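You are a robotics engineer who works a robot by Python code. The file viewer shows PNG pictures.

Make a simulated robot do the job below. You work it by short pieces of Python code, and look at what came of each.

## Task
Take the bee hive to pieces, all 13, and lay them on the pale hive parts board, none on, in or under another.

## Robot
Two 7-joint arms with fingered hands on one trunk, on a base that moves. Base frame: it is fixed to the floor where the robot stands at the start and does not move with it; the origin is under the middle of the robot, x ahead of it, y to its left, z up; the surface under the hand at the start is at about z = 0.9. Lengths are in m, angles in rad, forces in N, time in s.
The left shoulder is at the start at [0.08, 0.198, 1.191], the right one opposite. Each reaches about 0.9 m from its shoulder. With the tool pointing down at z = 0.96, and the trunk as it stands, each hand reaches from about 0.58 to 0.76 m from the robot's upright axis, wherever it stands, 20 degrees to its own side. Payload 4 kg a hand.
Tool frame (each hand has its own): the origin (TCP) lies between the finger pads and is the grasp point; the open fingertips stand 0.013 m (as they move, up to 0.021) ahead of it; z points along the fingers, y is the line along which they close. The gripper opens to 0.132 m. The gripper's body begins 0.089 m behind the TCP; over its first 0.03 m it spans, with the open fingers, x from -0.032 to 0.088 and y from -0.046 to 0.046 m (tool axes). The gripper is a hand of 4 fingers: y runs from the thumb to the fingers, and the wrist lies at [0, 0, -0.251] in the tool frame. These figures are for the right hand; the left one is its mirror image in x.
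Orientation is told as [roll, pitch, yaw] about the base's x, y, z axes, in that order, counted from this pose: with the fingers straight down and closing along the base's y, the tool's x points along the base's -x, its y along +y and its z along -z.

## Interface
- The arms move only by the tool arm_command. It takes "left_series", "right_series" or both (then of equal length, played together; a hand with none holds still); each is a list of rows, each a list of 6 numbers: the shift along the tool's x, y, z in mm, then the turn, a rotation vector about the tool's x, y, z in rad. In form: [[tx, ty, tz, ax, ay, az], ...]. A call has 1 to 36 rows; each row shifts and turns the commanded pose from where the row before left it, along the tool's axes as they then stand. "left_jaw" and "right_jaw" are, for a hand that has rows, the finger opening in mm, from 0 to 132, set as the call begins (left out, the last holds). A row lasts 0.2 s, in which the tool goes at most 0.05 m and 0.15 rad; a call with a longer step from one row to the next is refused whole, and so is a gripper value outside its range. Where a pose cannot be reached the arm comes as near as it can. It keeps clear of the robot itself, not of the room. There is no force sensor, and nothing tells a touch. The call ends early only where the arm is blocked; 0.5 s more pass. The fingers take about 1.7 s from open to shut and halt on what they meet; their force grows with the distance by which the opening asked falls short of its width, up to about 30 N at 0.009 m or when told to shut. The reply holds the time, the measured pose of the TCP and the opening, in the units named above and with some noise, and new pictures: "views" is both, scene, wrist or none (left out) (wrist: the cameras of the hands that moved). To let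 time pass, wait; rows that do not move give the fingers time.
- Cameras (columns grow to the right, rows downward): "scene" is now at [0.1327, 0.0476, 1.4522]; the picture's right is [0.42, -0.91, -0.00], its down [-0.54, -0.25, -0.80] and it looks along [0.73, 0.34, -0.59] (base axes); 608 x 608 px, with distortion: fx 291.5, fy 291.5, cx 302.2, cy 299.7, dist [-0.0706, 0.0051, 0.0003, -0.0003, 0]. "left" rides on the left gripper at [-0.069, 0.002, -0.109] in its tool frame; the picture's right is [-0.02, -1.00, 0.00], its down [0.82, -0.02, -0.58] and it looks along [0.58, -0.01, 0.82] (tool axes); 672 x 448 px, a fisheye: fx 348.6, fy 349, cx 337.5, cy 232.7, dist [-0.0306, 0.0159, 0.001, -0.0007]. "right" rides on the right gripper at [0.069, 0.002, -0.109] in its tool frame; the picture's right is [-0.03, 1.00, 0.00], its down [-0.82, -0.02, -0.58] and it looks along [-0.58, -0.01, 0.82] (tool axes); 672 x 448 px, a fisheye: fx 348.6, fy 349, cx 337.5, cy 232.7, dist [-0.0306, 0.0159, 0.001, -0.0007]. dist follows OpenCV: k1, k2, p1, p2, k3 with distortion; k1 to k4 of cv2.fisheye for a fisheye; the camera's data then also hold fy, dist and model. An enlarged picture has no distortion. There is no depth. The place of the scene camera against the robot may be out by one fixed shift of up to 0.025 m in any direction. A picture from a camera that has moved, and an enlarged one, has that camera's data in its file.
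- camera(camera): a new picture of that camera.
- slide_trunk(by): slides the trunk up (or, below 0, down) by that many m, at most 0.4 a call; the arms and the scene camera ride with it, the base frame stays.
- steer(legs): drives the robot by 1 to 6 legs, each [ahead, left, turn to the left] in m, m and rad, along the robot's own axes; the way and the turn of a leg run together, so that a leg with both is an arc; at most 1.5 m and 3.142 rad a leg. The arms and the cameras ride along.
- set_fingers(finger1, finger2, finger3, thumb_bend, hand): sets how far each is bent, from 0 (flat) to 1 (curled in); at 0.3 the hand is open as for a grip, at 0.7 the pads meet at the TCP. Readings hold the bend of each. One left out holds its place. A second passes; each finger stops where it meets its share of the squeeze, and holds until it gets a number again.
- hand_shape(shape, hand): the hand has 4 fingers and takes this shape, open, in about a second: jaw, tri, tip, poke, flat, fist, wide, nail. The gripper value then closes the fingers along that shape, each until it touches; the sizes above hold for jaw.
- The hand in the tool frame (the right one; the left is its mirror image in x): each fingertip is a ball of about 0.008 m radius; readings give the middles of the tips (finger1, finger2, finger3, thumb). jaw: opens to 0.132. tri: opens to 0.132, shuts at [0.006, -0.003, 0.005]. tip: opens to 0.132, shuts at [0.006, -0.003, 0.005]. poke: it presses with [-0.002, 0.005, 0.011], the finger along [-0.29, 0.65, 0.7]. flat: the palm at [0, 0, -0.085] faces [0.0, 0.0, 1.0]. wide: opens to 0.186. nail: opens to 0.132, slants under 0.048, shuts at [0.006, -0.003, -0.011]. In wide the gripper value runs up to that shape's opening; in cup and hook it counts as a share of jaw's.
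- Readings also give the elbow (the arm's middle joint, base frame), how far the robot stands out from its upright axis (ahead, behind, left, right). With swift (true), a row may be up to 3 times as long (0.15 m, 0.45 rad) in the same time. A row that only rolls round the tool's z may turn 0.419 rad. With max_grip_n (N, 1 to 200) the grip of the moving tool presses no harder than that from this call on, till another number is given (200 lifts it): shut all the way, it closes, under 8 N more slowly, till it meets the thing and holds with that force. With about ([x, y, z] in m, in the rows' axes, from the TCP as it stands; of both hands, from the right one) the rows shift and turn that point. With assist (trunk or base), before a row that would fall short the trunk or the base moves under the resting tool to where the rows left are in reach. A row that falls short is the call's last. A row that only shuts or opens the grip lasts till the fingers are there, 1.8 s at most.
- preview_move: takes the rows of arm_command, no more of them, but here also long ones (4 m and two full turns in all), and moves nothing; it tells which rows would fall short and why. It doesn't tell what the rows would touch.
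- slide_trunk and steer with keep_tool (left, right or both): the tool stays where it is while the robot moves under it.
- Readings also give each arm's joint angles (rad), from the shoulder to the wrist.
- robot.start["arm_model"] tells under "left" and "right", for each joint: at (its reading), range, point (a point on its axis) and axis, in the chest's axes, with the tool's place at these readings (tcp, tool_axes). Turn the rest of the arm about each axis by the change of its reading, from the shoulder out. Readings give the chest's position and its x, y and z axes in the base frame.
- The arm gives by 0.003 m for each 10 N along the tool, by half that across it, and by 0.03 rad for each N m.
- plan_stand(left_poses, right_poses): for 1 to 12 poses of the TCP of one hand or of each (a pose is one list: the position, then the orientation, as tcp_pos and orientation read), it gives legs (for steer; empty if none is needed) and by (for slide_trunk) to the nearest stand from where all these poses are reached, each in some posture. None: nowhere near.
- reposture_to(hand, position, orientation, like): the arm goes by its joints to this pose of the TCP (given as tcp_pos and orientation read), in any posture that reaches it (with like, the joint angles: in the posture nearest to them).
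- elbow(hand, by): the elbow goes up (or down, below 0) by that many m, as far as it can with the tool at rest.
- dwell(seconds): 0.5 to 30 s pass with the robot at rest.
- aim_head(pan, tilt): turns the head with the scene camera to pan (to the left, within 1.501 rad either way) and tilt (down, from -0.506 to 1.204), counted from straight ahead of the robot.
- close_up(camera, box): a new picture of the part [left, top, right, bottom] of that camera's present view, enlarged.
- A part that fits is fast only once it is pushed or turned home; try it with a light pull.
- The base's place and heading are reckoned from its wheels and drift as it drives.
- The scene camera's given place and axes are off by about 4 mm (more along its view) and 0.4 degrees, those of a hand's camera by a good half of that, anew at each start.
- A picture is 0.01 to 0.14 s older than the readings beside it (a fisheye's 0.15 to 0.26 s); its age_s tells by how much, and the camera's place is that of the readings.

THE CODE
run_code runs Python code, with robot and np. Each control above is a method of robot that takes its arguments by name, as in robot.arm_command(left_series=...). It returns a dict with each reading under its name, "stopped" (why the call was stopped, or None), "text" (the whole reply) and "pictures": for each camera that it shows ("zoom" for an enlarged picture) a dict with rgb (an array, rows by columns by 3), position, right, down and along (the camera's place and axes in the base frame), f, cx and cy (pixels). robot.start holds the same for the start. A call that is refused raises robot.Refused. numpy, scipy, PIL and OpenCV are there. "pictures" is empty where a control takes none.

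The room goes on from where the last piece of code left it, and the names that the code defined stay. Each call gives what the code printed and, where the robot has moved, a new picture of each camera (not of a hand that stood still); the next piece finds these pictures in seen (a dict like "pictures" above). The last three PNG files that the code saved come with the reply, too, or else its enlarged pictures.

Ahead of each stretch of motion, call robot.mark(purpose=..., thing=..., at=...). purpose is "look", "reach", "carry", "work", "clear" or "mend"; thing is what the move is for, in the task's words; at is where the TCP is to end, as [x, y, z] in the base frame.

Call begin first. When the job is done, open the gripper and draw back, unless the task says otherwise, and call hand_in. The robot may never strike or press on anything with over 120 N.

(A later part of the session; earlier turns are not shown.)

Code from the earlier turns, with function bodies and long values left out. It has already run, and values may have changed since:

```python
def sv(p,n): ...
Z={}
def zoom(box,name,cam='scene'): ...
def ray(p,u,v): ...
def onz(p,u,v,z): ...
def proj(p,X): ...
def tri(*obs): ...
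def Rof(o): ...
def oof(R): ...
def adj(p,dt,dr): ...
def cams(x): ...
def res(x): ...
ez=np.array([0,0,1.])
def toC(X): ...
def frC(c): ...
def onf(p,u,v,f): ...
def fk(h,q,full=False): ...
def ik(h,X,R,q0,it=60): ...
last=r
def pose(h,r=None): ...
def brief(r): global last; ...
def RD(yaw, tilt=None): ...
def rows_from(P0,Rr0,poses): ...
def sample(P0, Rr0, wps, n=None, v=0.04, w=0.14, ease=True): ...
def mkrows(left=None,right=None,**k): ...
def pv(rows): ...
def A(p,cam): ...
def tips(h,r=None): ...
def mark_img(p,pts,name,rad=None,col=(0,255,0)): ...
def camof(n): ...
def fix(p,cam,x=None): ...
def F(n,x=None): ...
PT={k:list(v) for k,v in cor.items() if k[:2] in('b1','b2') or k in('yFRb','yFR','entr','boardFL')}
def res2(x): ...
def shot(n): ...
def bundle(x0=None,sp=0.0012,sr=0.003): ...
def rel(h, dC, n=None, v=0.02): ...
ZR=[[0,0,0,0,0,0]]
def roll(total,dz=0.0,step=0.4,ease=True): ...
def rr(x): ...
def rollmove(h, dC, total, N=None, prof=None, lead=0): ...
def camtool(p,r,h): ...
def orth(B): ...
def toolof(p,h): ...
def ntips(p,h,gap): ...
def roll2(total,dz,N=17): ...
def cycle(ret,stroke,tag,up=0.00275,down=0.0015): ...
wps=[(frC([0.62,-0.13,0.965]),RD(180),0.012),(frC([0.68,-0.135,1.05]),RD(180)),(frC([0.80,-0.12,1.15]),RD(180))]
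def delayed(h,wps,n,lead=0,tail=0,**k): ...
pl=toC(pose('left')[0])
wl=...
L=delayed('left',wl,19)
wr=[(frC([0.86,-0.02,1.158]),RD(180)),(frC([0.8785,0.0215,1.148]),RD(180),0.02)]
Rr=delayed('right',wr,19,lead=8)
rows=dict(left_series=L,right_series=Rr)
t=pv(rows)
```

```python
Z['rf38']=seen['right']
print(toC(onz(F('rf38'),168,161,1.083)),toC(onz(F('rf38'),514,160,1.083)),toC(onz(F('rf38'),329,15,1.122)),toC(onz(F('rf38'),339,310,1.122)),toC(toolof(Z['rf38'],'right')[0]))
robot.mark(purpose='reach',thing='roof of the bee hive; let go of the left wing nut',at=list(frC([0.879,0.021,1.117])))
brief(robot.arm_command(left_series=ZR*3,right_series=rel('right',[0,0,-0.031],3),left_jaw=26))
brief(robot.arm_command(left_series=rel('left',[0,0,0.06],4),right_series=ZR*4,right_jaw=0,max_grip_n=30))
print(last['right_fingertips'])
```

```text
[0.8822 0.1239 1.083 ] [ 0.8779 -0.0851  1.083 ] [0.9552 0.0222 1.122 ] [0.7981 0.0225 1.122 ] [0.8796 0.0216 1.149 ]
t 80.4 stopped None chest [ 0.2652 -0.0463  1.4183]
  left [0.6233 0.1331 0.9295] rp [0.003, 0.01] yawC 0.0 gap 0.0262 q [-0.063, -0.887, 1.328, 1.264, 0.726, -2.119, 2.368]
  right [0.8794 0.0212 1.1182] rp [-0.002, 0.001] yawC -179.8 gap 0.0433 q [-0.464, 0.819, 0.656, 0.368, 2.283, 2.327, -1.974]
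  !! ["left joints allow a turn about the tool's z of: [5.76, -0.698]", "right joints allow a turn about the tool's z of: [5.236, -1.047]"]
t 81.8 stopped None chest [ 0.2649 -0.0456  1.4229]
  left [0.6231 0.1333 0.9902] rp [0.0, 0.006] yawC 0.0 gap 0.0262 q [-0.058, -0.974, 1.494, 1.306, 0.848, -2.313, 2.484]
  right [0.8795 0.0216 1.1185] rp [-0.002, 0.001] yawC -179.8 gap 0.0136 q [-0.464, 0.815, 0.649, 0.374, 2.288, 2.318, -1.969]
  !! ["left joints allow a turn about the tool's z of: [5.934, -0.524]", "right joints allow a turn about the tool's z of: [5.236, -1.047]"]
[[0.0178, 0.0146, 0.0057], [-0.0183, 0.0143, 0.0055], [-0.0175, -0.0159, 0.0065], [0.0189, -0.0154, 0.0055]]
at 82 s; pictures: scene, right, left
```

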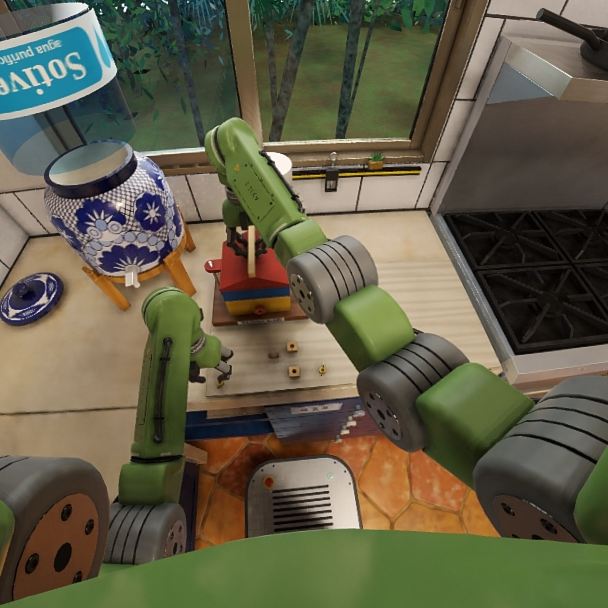

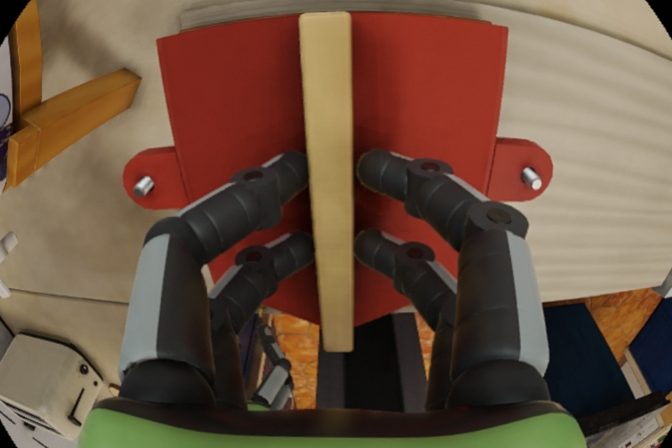

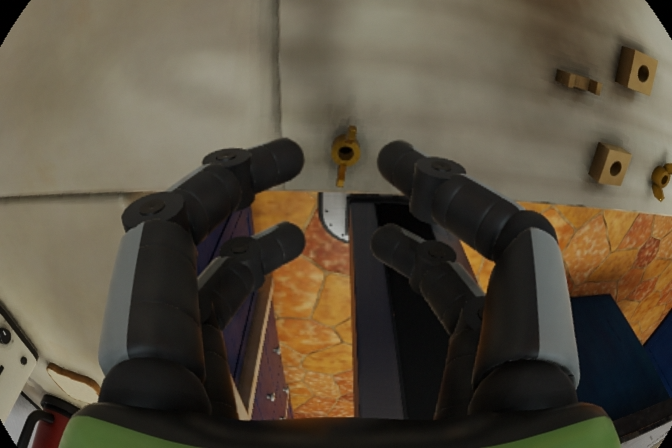

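```python
robot.mark(purpose='carry',thing='roof to the hive parts board',at=list(frC([0.885,-0.455,0.975])))
d=pose('right')[1].T@ez
Rr=[[float(d[0]*a),float(d[1]*a),float(d[2]*a),0,0,0] for a in [3,6,8,10,12,12,6]]
t=pv(dict(right_series=Rr))
brief(robot.arm_command(right_series=Rr))
p=zoom([195,205,315,325],'z39')
```

```text
preview {'right_series': 7} every row is in reach
right fingertips at the last pose, as now bent (base frame): [[0.83, 0.34, 1.168], [0.796, 0.326, 1.168], [0.785, 0.354, 1.168], [0.819, 0.368, 1.17]]
t 83.7 stopped None chest [ 0.2651 -0.0469  1.4217]
  left [0.6235 0.1331 0.99  ] rp [0.002, 0.007] yawC -0.1 gap 0.0262 q [-0.058, -0.974, 1.494, 1.306, 0.848, -2.313, 2.484]
  right [0.8791 0.0202 1.1745] rp [-0.002, 0.001] yawC -179.8 gap 0.0127 q [-0.464, 0.887, 0.74, 0.276, 2.204, 2.436, -2.051]
  !! ["right joints allow a turn about the tool's z of: [5.411, -1.047]"]
at 84 s; pictures: scene, right, z39.png
```

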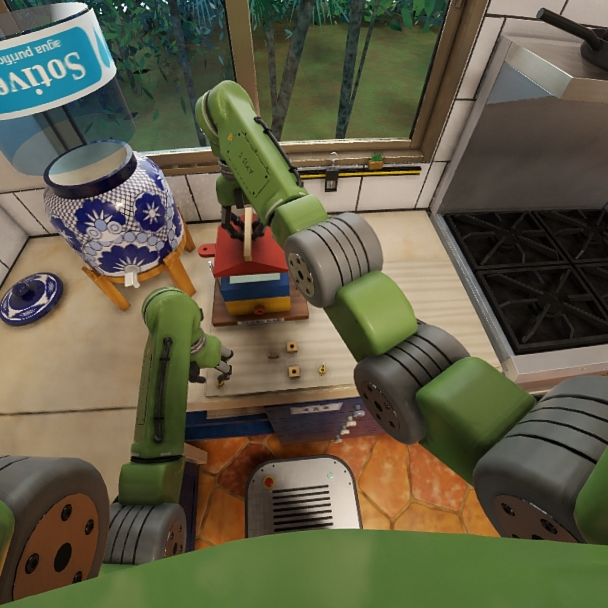

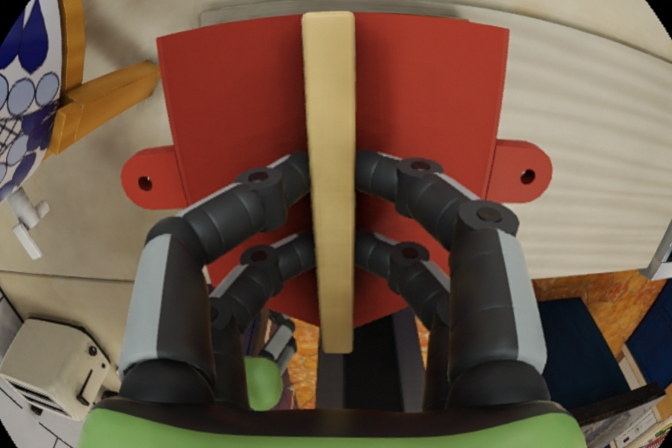

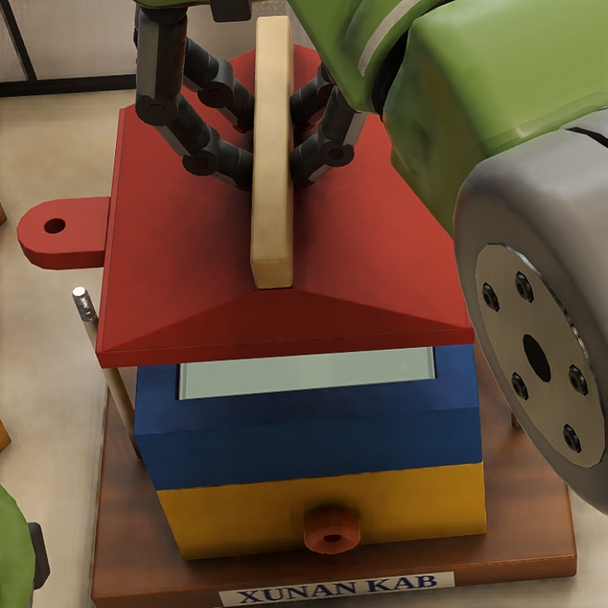

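```python
wr=[(frC([0.88,-0.22,1.165]),RD(180),0.035),(frC([0.883,-0.39,1.09]),RD(180),0.035),(frC([0.885,-0.455,1.005]),RD(180),0.03),(frC([0.885,-0.455,0.973]),RD(180),0.009)]
rows=mkrows(right=wr);t=pv(rows)
if 'every row' in t:
    brief(robot.arm_command(**rows))
    p=zoom([195,205,315,325],'z40')
```

```text
preview {'right_series': 21} every row is in reach
right fingertips at the last pose, as now bent (base frame): [[1.01, -0.098, 0.968], [0.976, -0.111, 0.968], [0.967, -0.088, 0.968], [1.001, -0.074, 0.969]]
t 88.9 stopped None chest [ 0.2652 -0.0491  1.4168]
  left [0.6238 0.1313 0.9897] rp [0.003, 0.007] yawC -0.1 gap 0.0262 q [-0.058, -0.981, 1.51, 1.306, 0.859, -2.328, 2.492]
  right [ 0.8827 -0.4545  0.9722] rp [0.001, 0.004] yawC -180.2 gap 0.0128 q [0.363, 0.649, 0.581, 0.344, 2.527, 1.906, -2.548]
  !! ["right joints allow a turn about the tool's z of: [5.585, -0.524]"]
at 89 s; pictures: scene, right, z40.png
```

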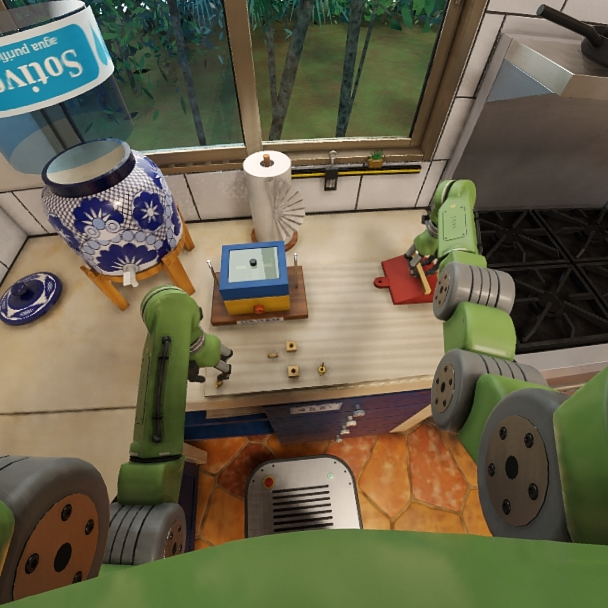

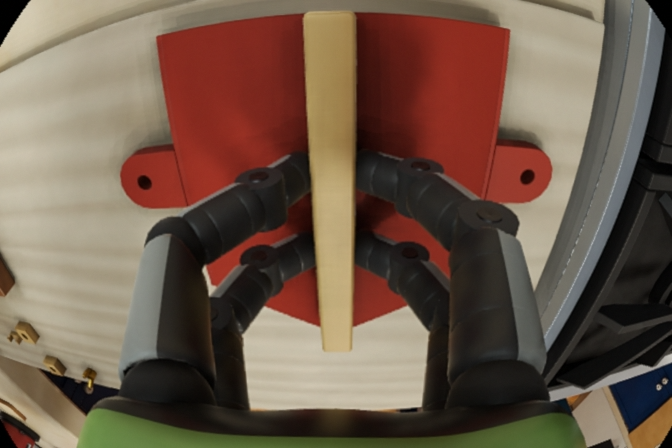

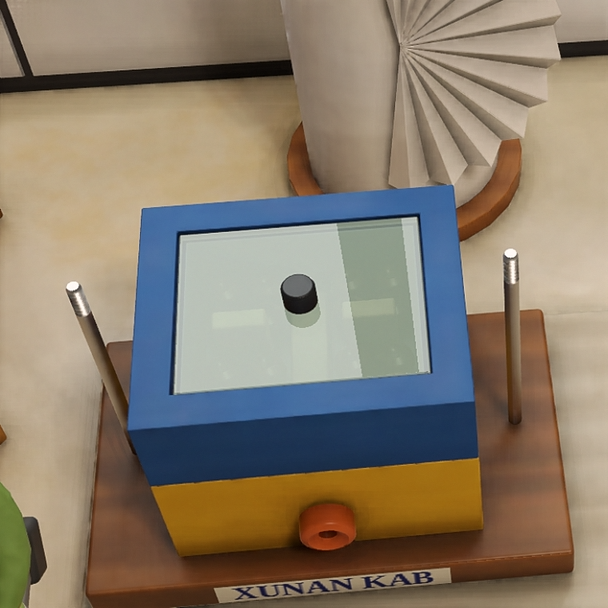

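```python
brief(robot.arm_command(right_series=rel('right',[0,0,-0.003],1)))
robot.mark(purpose='clear',thing='roof',at=list(last['right_tcp_pos']))
brief(robot.hand_shape(shape='tri',hand='right'));print(last['right_fingertips'],last['right_bend'])
p=zoom([220,232,290,302],'z41')
```

```text
t 89.4 stopped None chest [ 0.265  -0.0489  1.4169]
  left [0.6237 0.1314 0.9897] rp [0.003, 0.007] yawC -0.1 gap 0.0262 q [-0.058, -0.981, 1.51, 1.306, 0.859, -2.328, 2.492]
  right [ 0.8831 -0.4542  0.9711] rp [0.001, 0.004] yawC -180.2 gap 0.0128 q [0.363, 0.656, 0.569, 0.342, 2.531, 1.899, -2.543]
  !! ["right joints allow a turn about the tool's z of: [5.585, -0.524]"]
t 90.3 stopped None chest [ 0.2651 -0.0487  1.4168]
  left [0.624  0.1316 0.9895] rp [0.002, 0.007] yawC -0.1 gap 0.0262 q [-0.058, -0.979, 1.51, 1.304, 0.859, -2.328, 2.492]
  right [ 0.8822 -0.4546  0.97  ] rp [0.001, 0.004] yawC -180.2 gap 0.121 q [0.363, 0.658, 0.565, 0.342, 2.532, 1.895, -2.541]
[[0.0181, 0.0708, 0.0057], [-0.0177, 0.0687, 0.0073], [-0.0177, -0.0677, 0.0081], [0.0186, -0.0705, 0.0063]] [0.32, 0.34, 0.33, 0.33]
at 90 s; pictures: scene, right, z41.png
```

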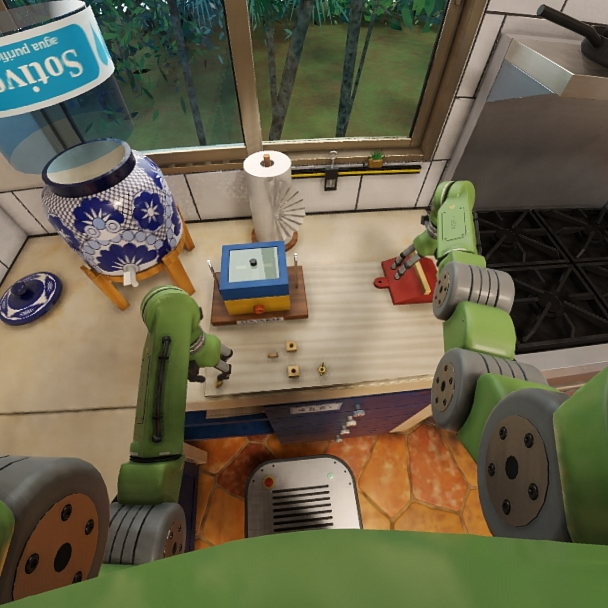

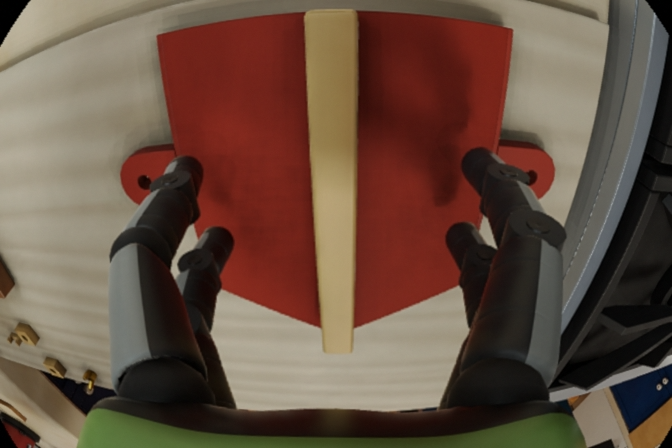

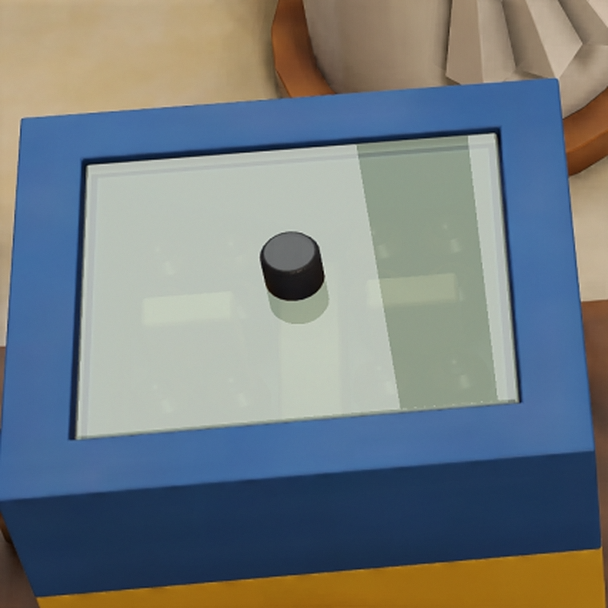

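```python
z=F('z41')
for n,(u,v) in {'BL':(22,118),'BR':(557,79),'FR':(593,450),'iBL':(81,158),'iBR':(501,127),'iFR':(521,402),'iFL':(69,440)}.items(): print(n,toC(onz(z,u,v,1.058)))
z0=F('z40')
print('rods',toC(onf(z0,72,286,0.879)),toC(onf(z0,511,253,0.878)))
print('FL',toC(onz(z0,128,431,1.058)))
c=np.mean([toC(onz(z,u,v,1.058)) for u,v in [(81,158),(501,127),(521,402),(69,440)]],0);print(c)
print('knob top',toC(onf(z,290,251,c[0])),toC(onf(z,262,262,c[0])),toC(onf(z,324,258,c[0])),'knob foot front',toC(onf(z,295,301,c[0]-0.009)))
print('y/b',toC(onf(z0,481,458,0.803)),toC(onf(z0,152,486,0.803)),'ybot',toC(onf(z0,483,529,0.803)),toC(onf(z0,178,556,0.803)))
```

```text
BL [0.9511 0.107  1.058 ]
BR [ 0.9516 -0.0611  1.058 ]
FR [ 0.8044 -0.0618  1.058 ]
iBL [0.9322 0.088  1.058 ]
iBR [ 0.9326 -0.0423  1.058 ]
iFR [ 0.8236 -0.0424  1.058 ]
iFL [0.8226 0.0871 1.058 ]
rods [0.879  0.133  1.0799] [ 0.878  -0.0871  1.0815]
FL [0.8027 0.1061 1.058 ]
[0.8777 0.0226 1.058 ]
knob top [0.8777 0.0222 1.0693] [0.8777 0.0311 1.0654] [0.8777 0.0127 1.0651] knob foot front [0.8687 0.0225 1.0571]
y/b [ 0.803  -0.0637  1.01  ] [0.803  0.1055 1.0088] ybot [ 0.803  -0.0624  0.9397] [0.803  0.1069 0.9382]
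at 90 s; pictures: none, as the robot has not moved
```

```python
robot.mark(purpose='reach',thing='glass pane of the bee hive',at=list(frC([0.878,0.022,1.071])))
wr=[(frC([0.882,-0.45,1.03]),RD(180),0.03),(frC([0.878,-0.30,1.10]),RD(180)),(frC([0.878,-0.10,1.128]),RD(180)),(frC([0.884,0.022,1.105]),RD(180),0.03)]
rows=mkrows(right=wr);t=pv(rows)
if 'every row' in t:
    brief(robot.arm_command(**rows,right_jaw=34));print(last['right_fingertips'])
    p=zoom([220,80,460,320],'r42','right')
```

```text
preview {'right_series': 17} every row is in reach
right fingertips at the last pose, as now bent (base frame): [[0.857, 0.29, 1.1], [0.824, 0.276, 1.1], [0.77, 0.41, 1.099], [0.804, 0.424, 1.1]]
t 94.9 stopped None chest [ 0.2645 -0.0463  1.423 ]
  left [0.6242 0.1344 0.9894] rp [0.0, 0.007] yawC -0.1 gap 0.0262 q [-0.058, -0.977, 1.499, 1.299, 0.841, -2.304, 2.477]
  right [0.8841 0.0222 1.1061] rp [-0.001, -0.003] yawC -180.1 gap 0.0346 q [-0.461, 0.859, 0.571, 0.367, 2.332, 2.253, -1.923]
  !! ["right joints allow a turn about the tool's z of: [5.061, -1.047]"]
[[0.0179, 0.0251, 0.005], [-0.0182, 0.0243, 0.0054], [-0.0189, -0.0234, 0.0045], [0.0189, -0.0252, 0.0048]]
at 95 s; pictures: scene, right, r42.png
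```

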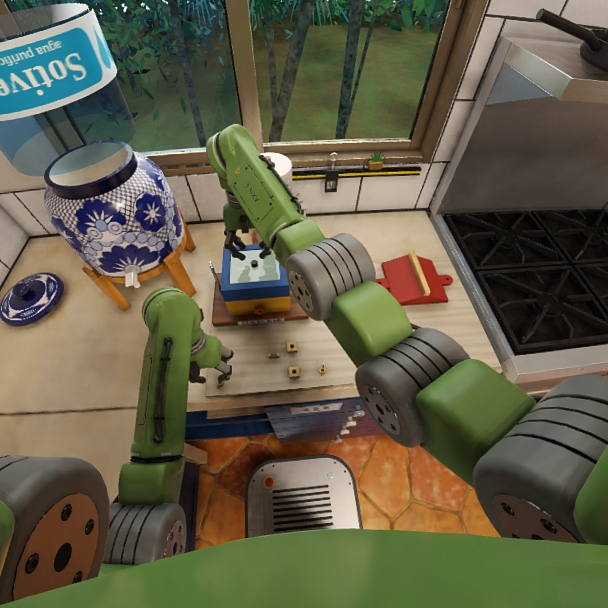

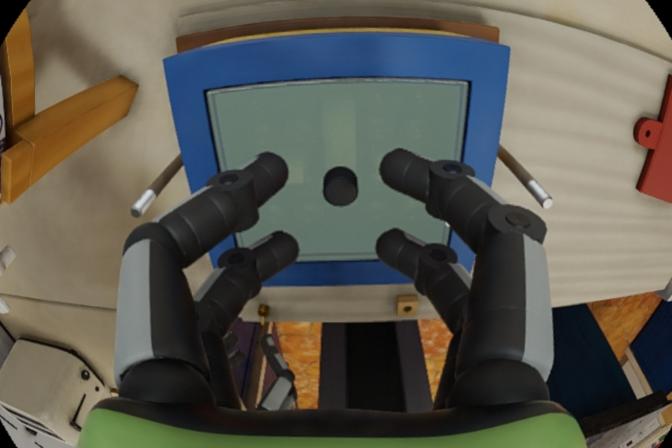

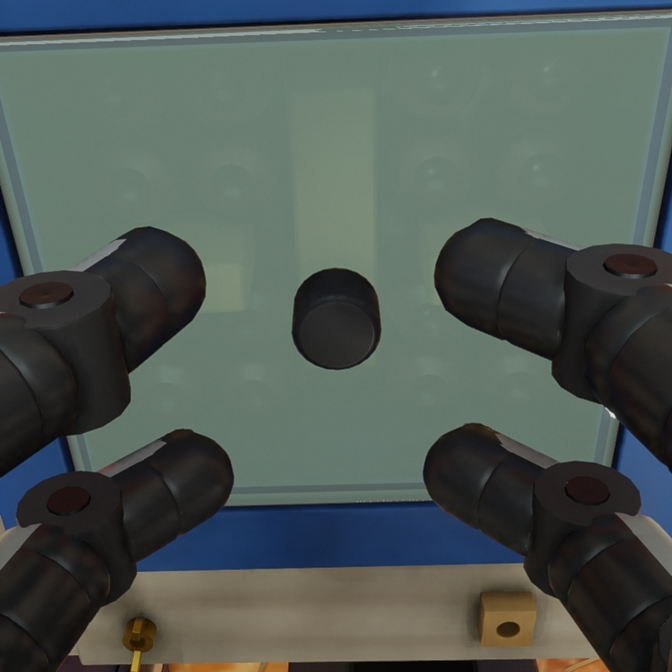

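```python
X,e=tri((F('r42'),337,333),(F('z41'),290,251));print(toC(X),e)
print('tool',toC(toolof(Z['r42'],'right')[0]))
Z['rf42']=seen['right'];rf=F('rf42')
for n,(u,v),(a,b) in [('BL',(163,60),(22,118)),('BR',(510,46),(557,79)),('iBL',(205,90),(81,158)),('iBR',(472,80),(501,127))]: X_,e=tri((rf,u,v),(F('z41'),a,b));print(n,toC(X_),e)
print(toC(tri((rf,135,212),(F('z40'),72,286))[0]),toC(tri((rf,549,204),(F('z40'),511,253))[0]))
for zz in [1.067,1.069,1.071]: print(toC(onz(F('r42'),337,333,zz)),np.linalg.norm(onz(F('r42'),293,330,zz)-onz(F('r42'),381,330,zz)))
print(toC(onf(F('r42'),335,268,0.8777+0.009)))
```

```text
[0.8776 0.021  1.0695] [0.0012, 0.0012]
tool [0.8855 0.0217 1.1054]
BL [0.9505 0.1057 1.0575] [0.0015, 0.0015]
BR [ 0.9516 -0.0617  1.0587] [0.0008, 0.0008]
iBL [0.9314 0.0859 1.0578] [0.0021, 0.0021]
iBR [ 0.9323 -0.043   1.0588] [0.0008, 0.0008]
[0.8776 0.1313 1.0801] [ 0.8778 -0.0875  1.0823]
[0.8763 0.0198 1.067 ] 0.017382909580384284
[0.8774 0.0197 1.069 ] 0.01715276955234401
[0.8785 0.0197 1.071 ] 0.016922629524303685
[0.8867 0.0199 1.0593]
at 95 s; pictures: none, as the robot has not moved
```

```python
def relpath(h,offs,Rs=None,**k):
    p,R=pose(h);return rows_from(p,R,sample(p,R,[(p+frC(o[:3]),(Rs[i] if Rs else R))+tuple(o[3:]) for i,o in enumerate(offs)],**k))
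brief(robot.arm_command(right_series=relpath('right',[[-0.0255,-0.002,-0.018,0.016],[-0.0255,-0.002,-0.0335,0.01]])))
brief(robot.arm_command(right_series=ZR,right_jaw=0,max_grip_n=20));print(last['right_fingertips'])
p=zoom([250,80,430,260],'r43','right')
```

```text
t 96.3 stopped None chest [ 0.2645 -0.0464  1.423 ]
  left [0.6241 0.1342 0.9894] rp [0.002, 0.007] yawC -0.1 gap 0.0262 q [-0.058, -0.977, 1.499, 1.299, 0.841, -2.304, 2.477]
  right [0.8615 0.0194 1.0716] rp [0.0, -0.003] yawC -180.1 gap 0.0346 q [-0.476, 0.67, 0.681, 0.45, 2.327, 2.264, -1.915]
  !! ["right joints allow a turn about the tool's z of: [5.061, -1.222]"]
t 97.8 stopped None chest [ 0.2644 -0.0464  1.423 ]
  left [0.6242 0.1343 0.9894] rp [0.002, 0.007] yawC -0.1 gap 0.0262 q [-0.058, -0.976, 1.499, 1.297, 0.841, -2.304, 2.477]
  right [0.8616 0.0194 1.0718] rp [0.0, -0.002] yawC -180.1 gap 0.0112 q [-0.476, 0.67, 0.681, 0.45, 2.327, 2.264, -1.915]
  !! ["right joints allow a turn about the tool's z of: [5.061, -1.222]"]
[[0.0182, 0.0151, 0.0055], [-0.0181, 0.0102, 0.0053], [-0.0172, -0.0091, 0.0064], [0.0194, -0.0173, 0.0063]]
at 98 s; pictures: scene, right, r43.png
```

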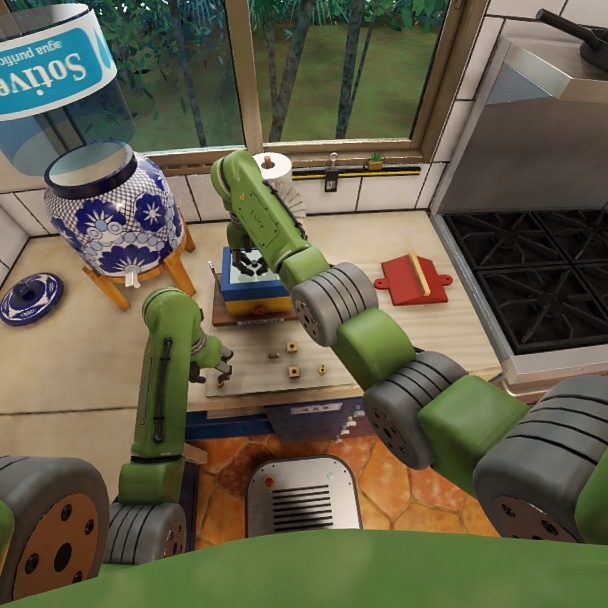

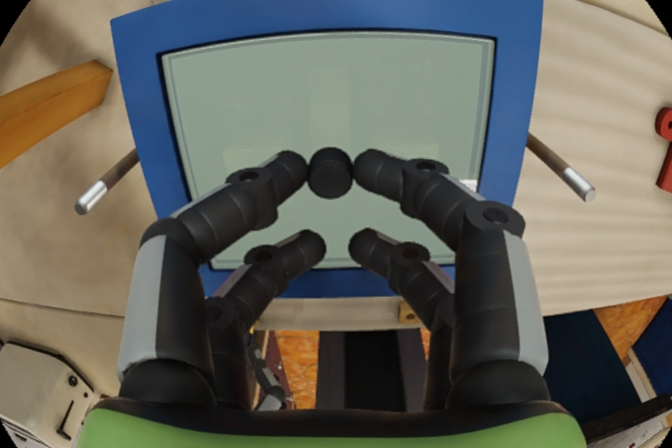

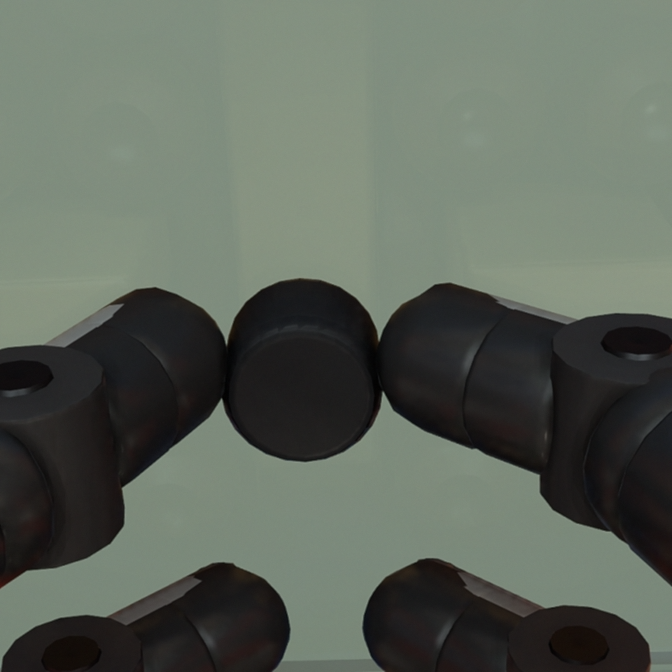

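```python
def lift(h,steps):
    d=pose(h)[1].T@ez;return [[float(d[0]*a),float(d[1]*a),float(d[2]*a),0,0,0] for a in steps]
robot.mark(purpose='carry',thing='glass pane to the hive parts board',at=list(frC([0.64,-0.52,0.929])))
brief(robot.arm_command(right_series=lift('right',[3,6,9,12,14,8])));print(last['right_fingertips'])
p=zoom([195,205,315,325],'z44')
```

```text
t 99.4 stopped None chest [ 0.2644 -0.0464  1.423 ]
  left [0.6241 0.1343 0.9894] rp [0.002, 0.007] yawC -0.1 gap 0.0262 q [-0.058, -0.977, 1.499, 1.299, 0.841, -2.304, 2.477]
  right [0.8609 0.021  1.1237] rp [0.0, -0.003] yawC -180.1 gap 0.0075 q [-0.476, 0.703, 0.794, 0.377, 2.238, 2.395, -2.004]
  !! ["right joints allow a turn about the tool's z of: [5.411, -1.047]"]
[[0.0184, 0.0119, 0.0051], [-0.0183, 0.0048, 0.0049], [-0.0185, -0.005, 0.0035], [0.0191, -0.0132, 0.0055]]
at 99 s; pictures: scene, right, z44.png
```

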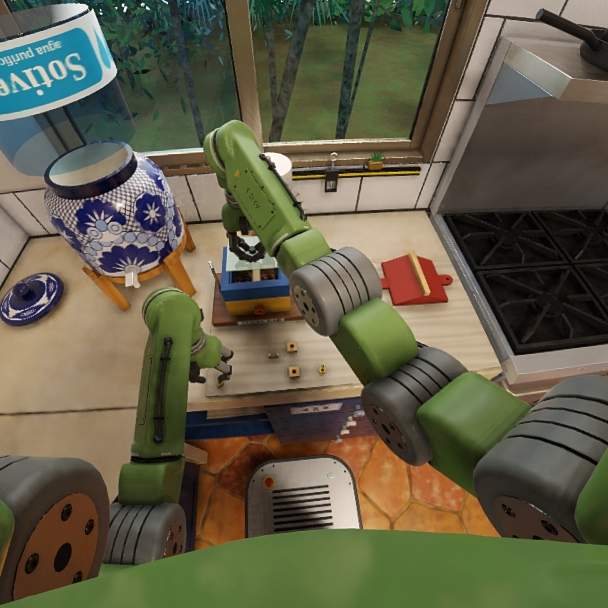

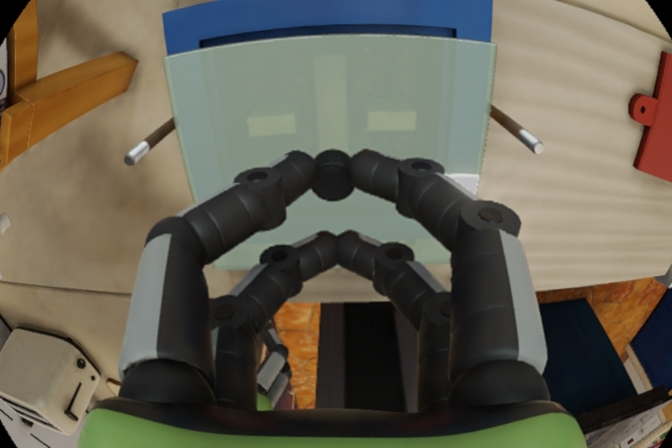

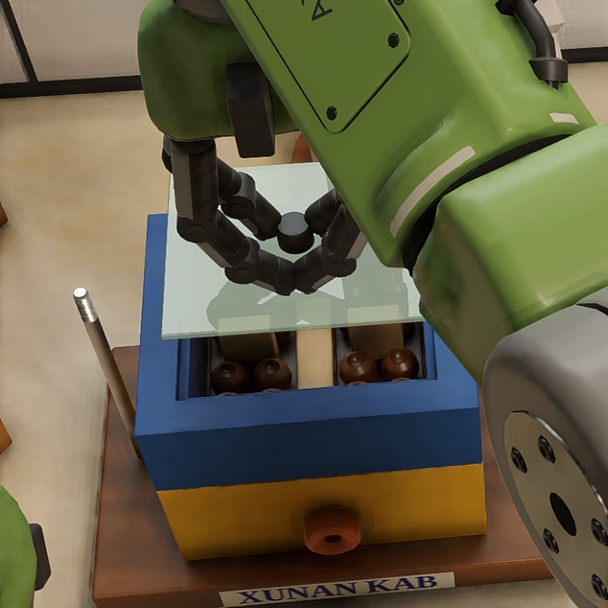

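```python
wr=[(frC([0.845,-0.10,1.127]),RD(172),0.035),(frC([0.79,-0.26,1.095]),RD(145)),(frC([0.69,-0.47,0.99]),RD(98)),(frC([0.667,-0.507,0.952]),RD(90),0.025),(frC([0.667,-0.507,0.9295]),RD(90),0.008)]
Rr=rows_from(*pose('right'),sample(*pose('right'),wr));n=len(Rr)
wl=[(frC([0.70,0.12,1.075]),RD(-30)),(frC([0.80,0.085,1.135]),RD(-70)),(frC([0.878,0.055,1.125]),RD(-90))]
L=delayed('left',wl,n,lead=6);print(n,len(L))
rows=dict(left_series=L,right_series=Rr);t=pv(rows)
if 'every row' in t and len(L)==n:
    brief(robot.arm_command(**rows,left_jaw=34))
    p=zoom([220,232,290,302],'z45');p=zoom([170,20,510,360],'l45','left')
```

```text
21 21
preview {'left_series': 21, 'right_series': 21} every row is in reach
left fingertips at the last pose, as now bent (base frame): [[0.82, 0.368, 1.121], [0.807, 0.401, 1.121], [0.767, 0.385, 1.12], [0.781, 0.351, 1.121]]
right fingertips at the last pose, as now bent (base frame): [[0.804, -0.245, 0.924], [0.797, -0.209, 0.925], [0.806, -0.205, 0.925], [0.827, -0.236, 0.924]]
t 104.8 stopped None chest [ 0.2653 -0.0478  1.4215]
  left [0.8762 0.0555 1.1248] rp [0.005, -0.006] yawC -89.7 gap 0.0339 q [-0.168, 0.449, 1.058, 0.454, 1.028, -2.552, 1.204]
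  right [ 0.6685 -0.5101  0.9306] rp [0.001, -0.004] yawC 90.4 gap 0.0076 q [0.679, -0.218, 1.044, 0.902, 2.402, 2.143, -1.433]
  !! ["left joints allow a turn about the tool's z of: [4.363, -1.92]", "right joints allow a turn about the tool's z of: [4.538, -1.745]"]
at 105 s; pictures: scene, right, left, z45.png, l45.png
```

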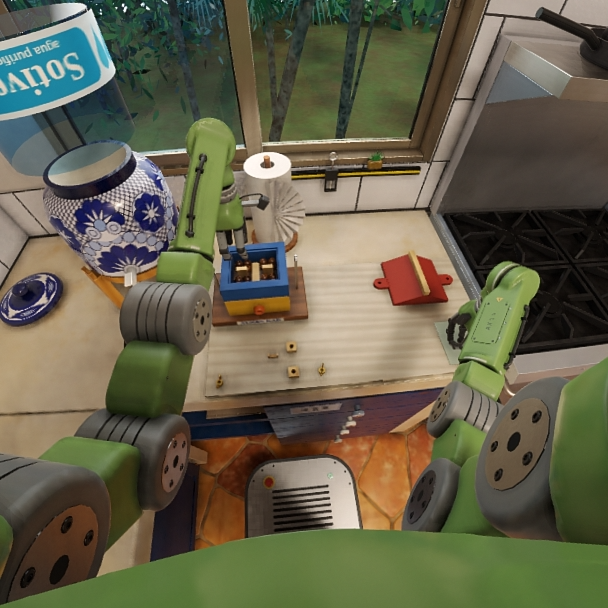

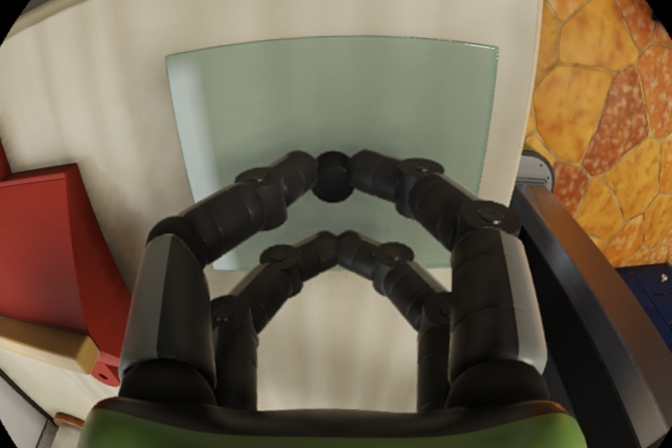

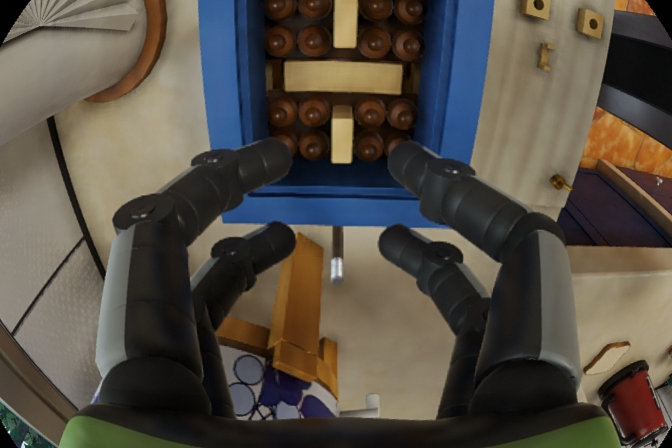

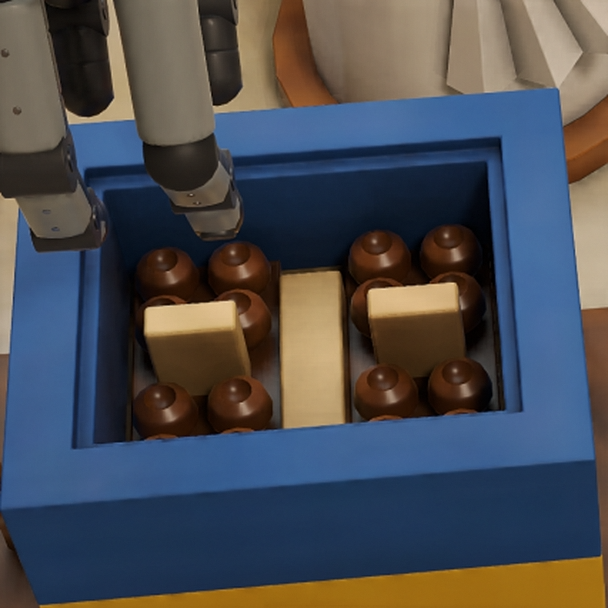

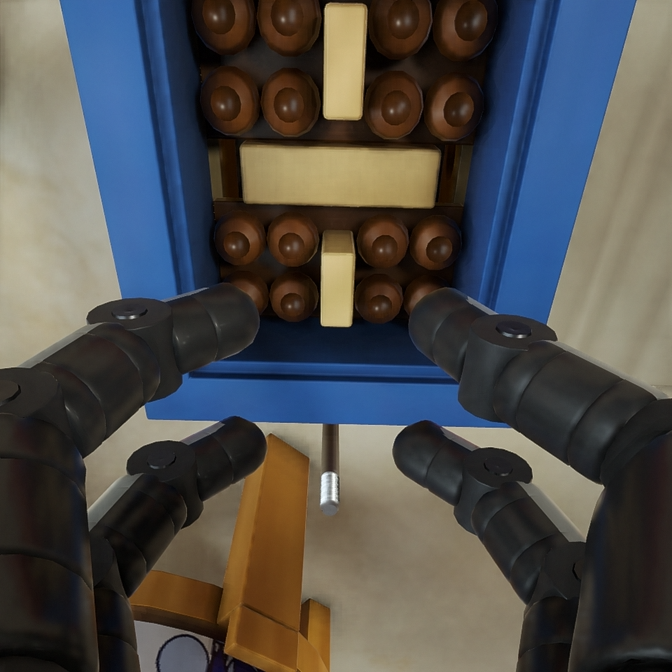

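```python
def T(*ob):
    X,e=tri(*[(F(n),u,v) for n,u,v in ob]);return np.r_[toC(X),max(e)]
print('tool',toC(toolof(Z['l45'],'left')[0]))
for n,a,b in [('Ltab BL',(145,306),(321,327)),('Ltab FL',(146,333),(351,327)),('Ltab BR',(234,301),(321,246)),('Ltab FR',(237,326),(353,246)),('Rtab BL',(368,288),(324,119)),('Rtab FL',(370,314),(362,119)),('Rtab BR',(455,283),(325,3)),('Rtab FR',(459,308),(364,3)),
 ('bar BL',(280,273),(243,206)),('bar BR',(340,270),(240,146)),('pot L back inner',(237,255),(238,248)),('pot L front inner',(239,392),(381,250)),('pot R front inner',(382,378),(393,106)),('pot R back inner',(378,244),(226,104)),('box BL',(19,125),(146,419))]:
    print(n,T(('z45',*a),('l45',*b)))
for u,v in [(435,207),(440,150)]: print(toC(onz(F('l45'),u,v,1.015)))
for u,v in [(189,379),(219,330),(455,300)]: print(toC(onz(F('l45'),u,v,1.053)))
for u,v in [(104,189),(487,161),(508,411),(93,444)]: print('inner',toC(onz(F('z45'),u,v,1.053)))
print(last['left_fingertips'])
```

```text
tool [0.879  0.0531 1.1257]
Ltab BL [0.8826 0.0693 1.0479 0.0003]
Ltab FL [0.8714 0.0686 1.0486 0.0003]
Ltab BR [0.8834 0.0414 1.0458 0.0016]
Ltab FR [0.8723 0.0405 1.0472 0.0014]
Rtab BL [0.883  0.0017 1.0483 0.0002]
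Rtab FL [0.8716 0.0012 1.0496 0.0001]
Rtab BR [ 0.8833 -0.0252  1.0474  0.0006]
Rtab FR [ 0.8727 -0.0258  1.048   0.0003]
bar BL [0.9126 0.0321 1.0243 0.0001]
bar BR [0.9126 0.0127 1.0237 0.0002]
pot L back inner [0.9141 0.0447 1.0329 0.0004]
pot L front inner [0.8607 0.0443 1.0306 0.0005]
pot R front inner [ 0.8609 -0.0007  1.0317  0.0007]
pot R back inner [ 0.915  -0.0003  1.032   0.0001]
box BL [0.9528 0.1084 1.0564 0.0012]
[0.8398 0.0323 1.015 ]
[0.8408 0.0128 1.015 ]
[0.9334 0.09   1.053 ]
[0.9198 0.0691 1.053 ]
[0.8354 0.055  1.053 ]
inner [0.9273 0.0825 1.053 ]
inner [ 0.9275 -0.0371  1.053 ]
inner [ 0.8279 -0.0383  1.053 ]
inner [0.8277 0.0823 1.053 ]
[[-0.0181, 0.0249, 0.0052], [0.0185, 0.0252, 0.006], [0.0181, -0.0247, 0.0059], [-0.0191, -0.0248, 0.0053]]
at 105 s; pictures: none, as the robot has not moved
```

```python
def intool(n,h,u,v,x):
    P,R=toolof(Z[n],h);o,d=ray(F(n),u,v);o=R.T@(o-P);d=R.T@d;return o+d*(x-o[0])/d[0]
for x in (-0.028,-0.030):
  print('gap34',intool('l45','left',128,310,x),intool('l45','left',512,328,x),intool('l45','left',3,392,x))
  print('gap0 ',intool('l38','left',90,181,x),intool('l38','left',504,213,x))
  print('gap20',intool('r23','right',5,260,-x),intool('r23','right',675,223,-x))
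print('joint radius',intool('l38','left',1,190,-0.028),intool('l38','left',183,188,-0.028))
print('far',intool('l45','left',152,458,0.007),intool('l45','left',494,466,0.007))
Z['lf45']=seen['left'];print('mid',intool('lf45','left',142,210,-0.030))
p=zoom([210,215,270,275],'z46')
```

```text
gap34 [-0.028   0.0379 -0.0155] [-0.028  -0.0317 -0.0194] [-0.028   0.0459 -0.045 ]
gap0  [-0.028   0.0202 -0.0145] [-0.028  -0.0131 -0.0189]
gap20 [ 0.028  -0.0262 -0.0173] [ 0.028   0.0324 -0.0132]
gap34 [-0.03    0.0361 -0.0202] [-0.03   -0.03   -0.0239] [-0.03    0.0437 -0.0482]
gap0  [-0.03    0.0192 -0.0193] [-0.03   -0.0124 -0.0234]
gap20 [ 0.03   -0.0249 -0.0216] [ 0.03    0.0311 -0.0176]
joint radius [-0.028   0.0269 -0.0167] [-0.028   0.0125 -0.0154]
far [ 0.007   0.0396 -0.0148] [ 0.007  -0.0367 -0.0151]
mid [-0.03    0.0448 -0.0489]
at 105 s; pictures: z46.png
```

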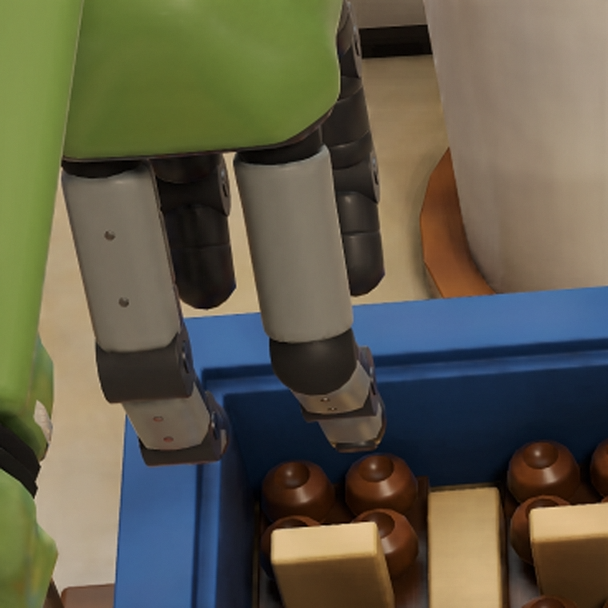

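```python
robot.mark(purpose='reach',thing='left honey tray; let go of the glass pane',at=list(frC([0.8775,0.037,1.047])))
L=relpath('left',[[-0.0012,-0.016,-0.04,0.02],[-0.0012,-0.016,-0.0785,0.013]]);n=len(L)
Rr=lift('right',[-1.5])+ZR*(n-1)
brief(robot.arm_command(left_series=L[:2],right_series=Rr[:2],left_jaw=26))
brief(robot.arm_command(left_series=L[2:],right_series=ZR*2+lift('right',[8,16,16,16,16,16][:n-4]),right_jaw=34))
p=zoom([220,100,460,340],'l47','left')
```

```text
t 105.7 stopped None chest [ 0.2653 -0.0475  1.4215]
  left [0.8755 0.0444 1.1018] rp [0.002, -0.002] yawC -89.5 gap 0.0208 q [-0.19, 0.429, 1.0, 0.496, 0.972, -2.482, 1.173]
  right [ 0.6688 -0.5101  0.9303] rp [0.0, 0.002] yawC 89.9 gap 0.0076 q [0.679, -0.218, 1.042, 0.906, 2.403, 2.14, -1.422]
  !! ["left joints allow a turn about the tool's z of: [4.363, -1.92]", "right joints allow a turn about the tool's z of: [4.538, -1.745]"]
t 107.9 stopped None chest [ 0.2652 -0.048   1.4215]
  left [0.8748 0.0408 1.0473] rp [0.004, -0.002] yawC -89.5 gap 0.0261 q [-0.199, 0.396, 0.878, 0.569, 0.862, -2.328, 1.07]
  right [ 0.6672 -0.5081  0.9659] rp [-0.001, 0.0] yawC 89.9 gap 0.0357 q [0.675, -0.258, 1.155, 0.909, 2.323, 2.271, -1.499]
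  !! ["left joints allow a turn about the tool's z of: [4.363, -2.094]", "right joints allow a turn about the tool's z of: [4.887, -1.571]"]
at 108 s; pictures: scene, right, left, l47.png
```

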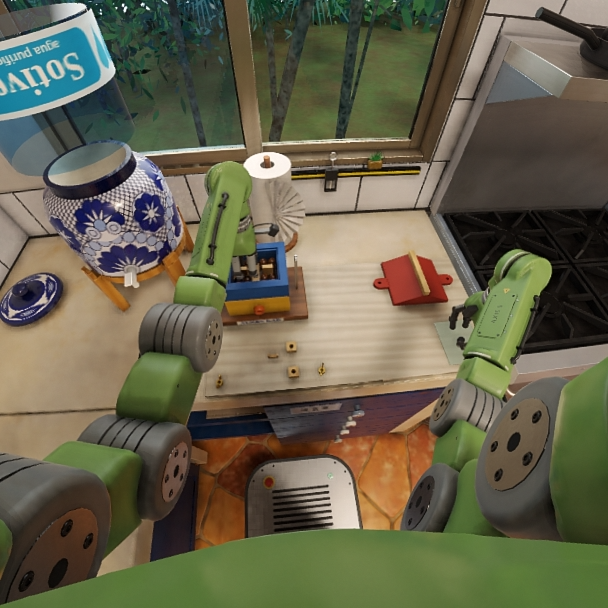

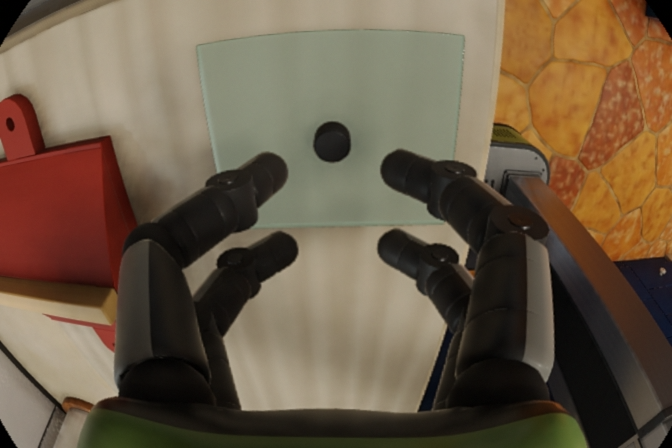

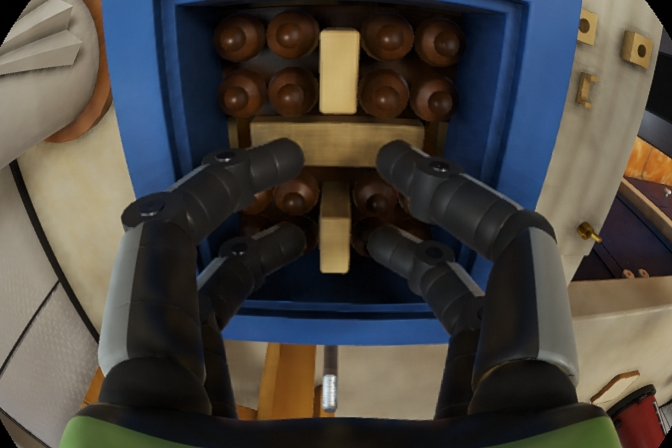

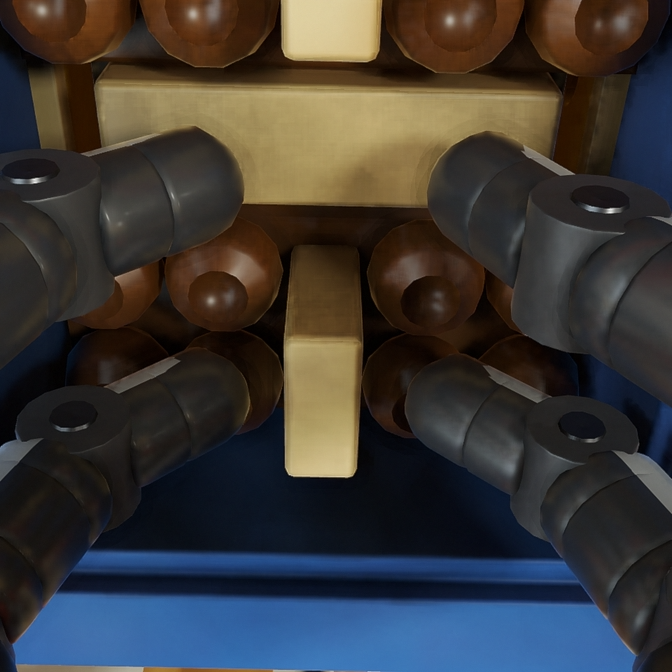

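```python
brief(robot.arm_command(left_series=ZR,left_jaw=0,max_grip_n=20));print(last['left_fingertips'])
robot.mark(purpose='carry',thing='left honey tray to the hive parts board',at=list(frC([0.715,0.115,0.95])))
L=lift('left',[2,4,6,8,10,12,12,12,10,6])
Rr=delayed('right',[(frC([0.71,-0.43,1.04]),RD(90)),(frC([0.80,-0.27,1.11]),RD(90))],len(L))
rows=dict(left_series=L,right_series=Rr);t=pv(rows)
if 'every row' in t:
    brief(robot.arm_command(**rows,right_jaw=26));print(last['left_fingertips'])
    p=zoom([205,205,305,305],'z48')
```

```text
t 109.6 stopped None chest [ 0.2656 -0.0482  1.4214]
  left [0.875  0.0408 1.0469] rp [0.001, -0.001] yawC -89.6 gap 0.0 q [-0.199, 0.396, 0.878, 0.569, 0.862, -2.328, 1.07]
  right [ 0.6675 -0.508   0.9658] rp [-0.001, 0.0] yawC 89.9 gap 0.0357 q [0.675, -0.258, 1.155, 0.909, 2.323, 2.271, -1.499]
  !! ["left joints allow a turn about the tool's z of: [4.363, -2.094]"]
[[-0.0186, 0.0074, 0.005], [0.0184, 0.0123, 0.0055], [0.0184, -0.0114, 0.0037], [-0.0187, -0.004, 0.0049]]
preview {'left_series': 10, 'right_series': 10} every row is in reach
left fingertips at the last pose, as now bent (base frame): [[0.811, 0.348, 1.124], [0.802, 0.383, 1.124], [0.781, 0.374, 1.125], [0.801, 0.342, 1.124]]
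right fingertips at the last pose, as now bent (base frame): [[0.825, 0.02, 1.107], [0.812, 0.054, 1.107], [0.858, 0.072, 1.107], [0.872, 0.038, 1.107]]
t 112.9 stopped None chest [ 0.2669 -0.0471  1.4295]
  left [0.8758 0.0397 1.1284] rp [0.001, -0.004] yawC -89.6 gap 0.0 q [-0.199, 0.443, 1.058, 0.447, 1.009, -2.527, 1.216]
  right [ 0.7996 -0.2695  1.1119] rp [-0.001, 0.0] yawC 89.9 gap 0.0261 q [0.051, -0.042, 1.428, 0.628, 1.998, 2.695, -1.197]
  !! ["left joints allow a turn about the tool's z of: [4.363, -1.92]", "right joints allow a turn about the tool's z of: [4.363, -1.92]"]
[[-0.0177, 0.0065, 0.0039], [0.0182, 0.0112, 0.0041], [0.0185, -0.0097, 0.004], [-0.0185, -0.0033, 0.0041]]
at 113 s; pictures: scene, right, left, z48.png
```

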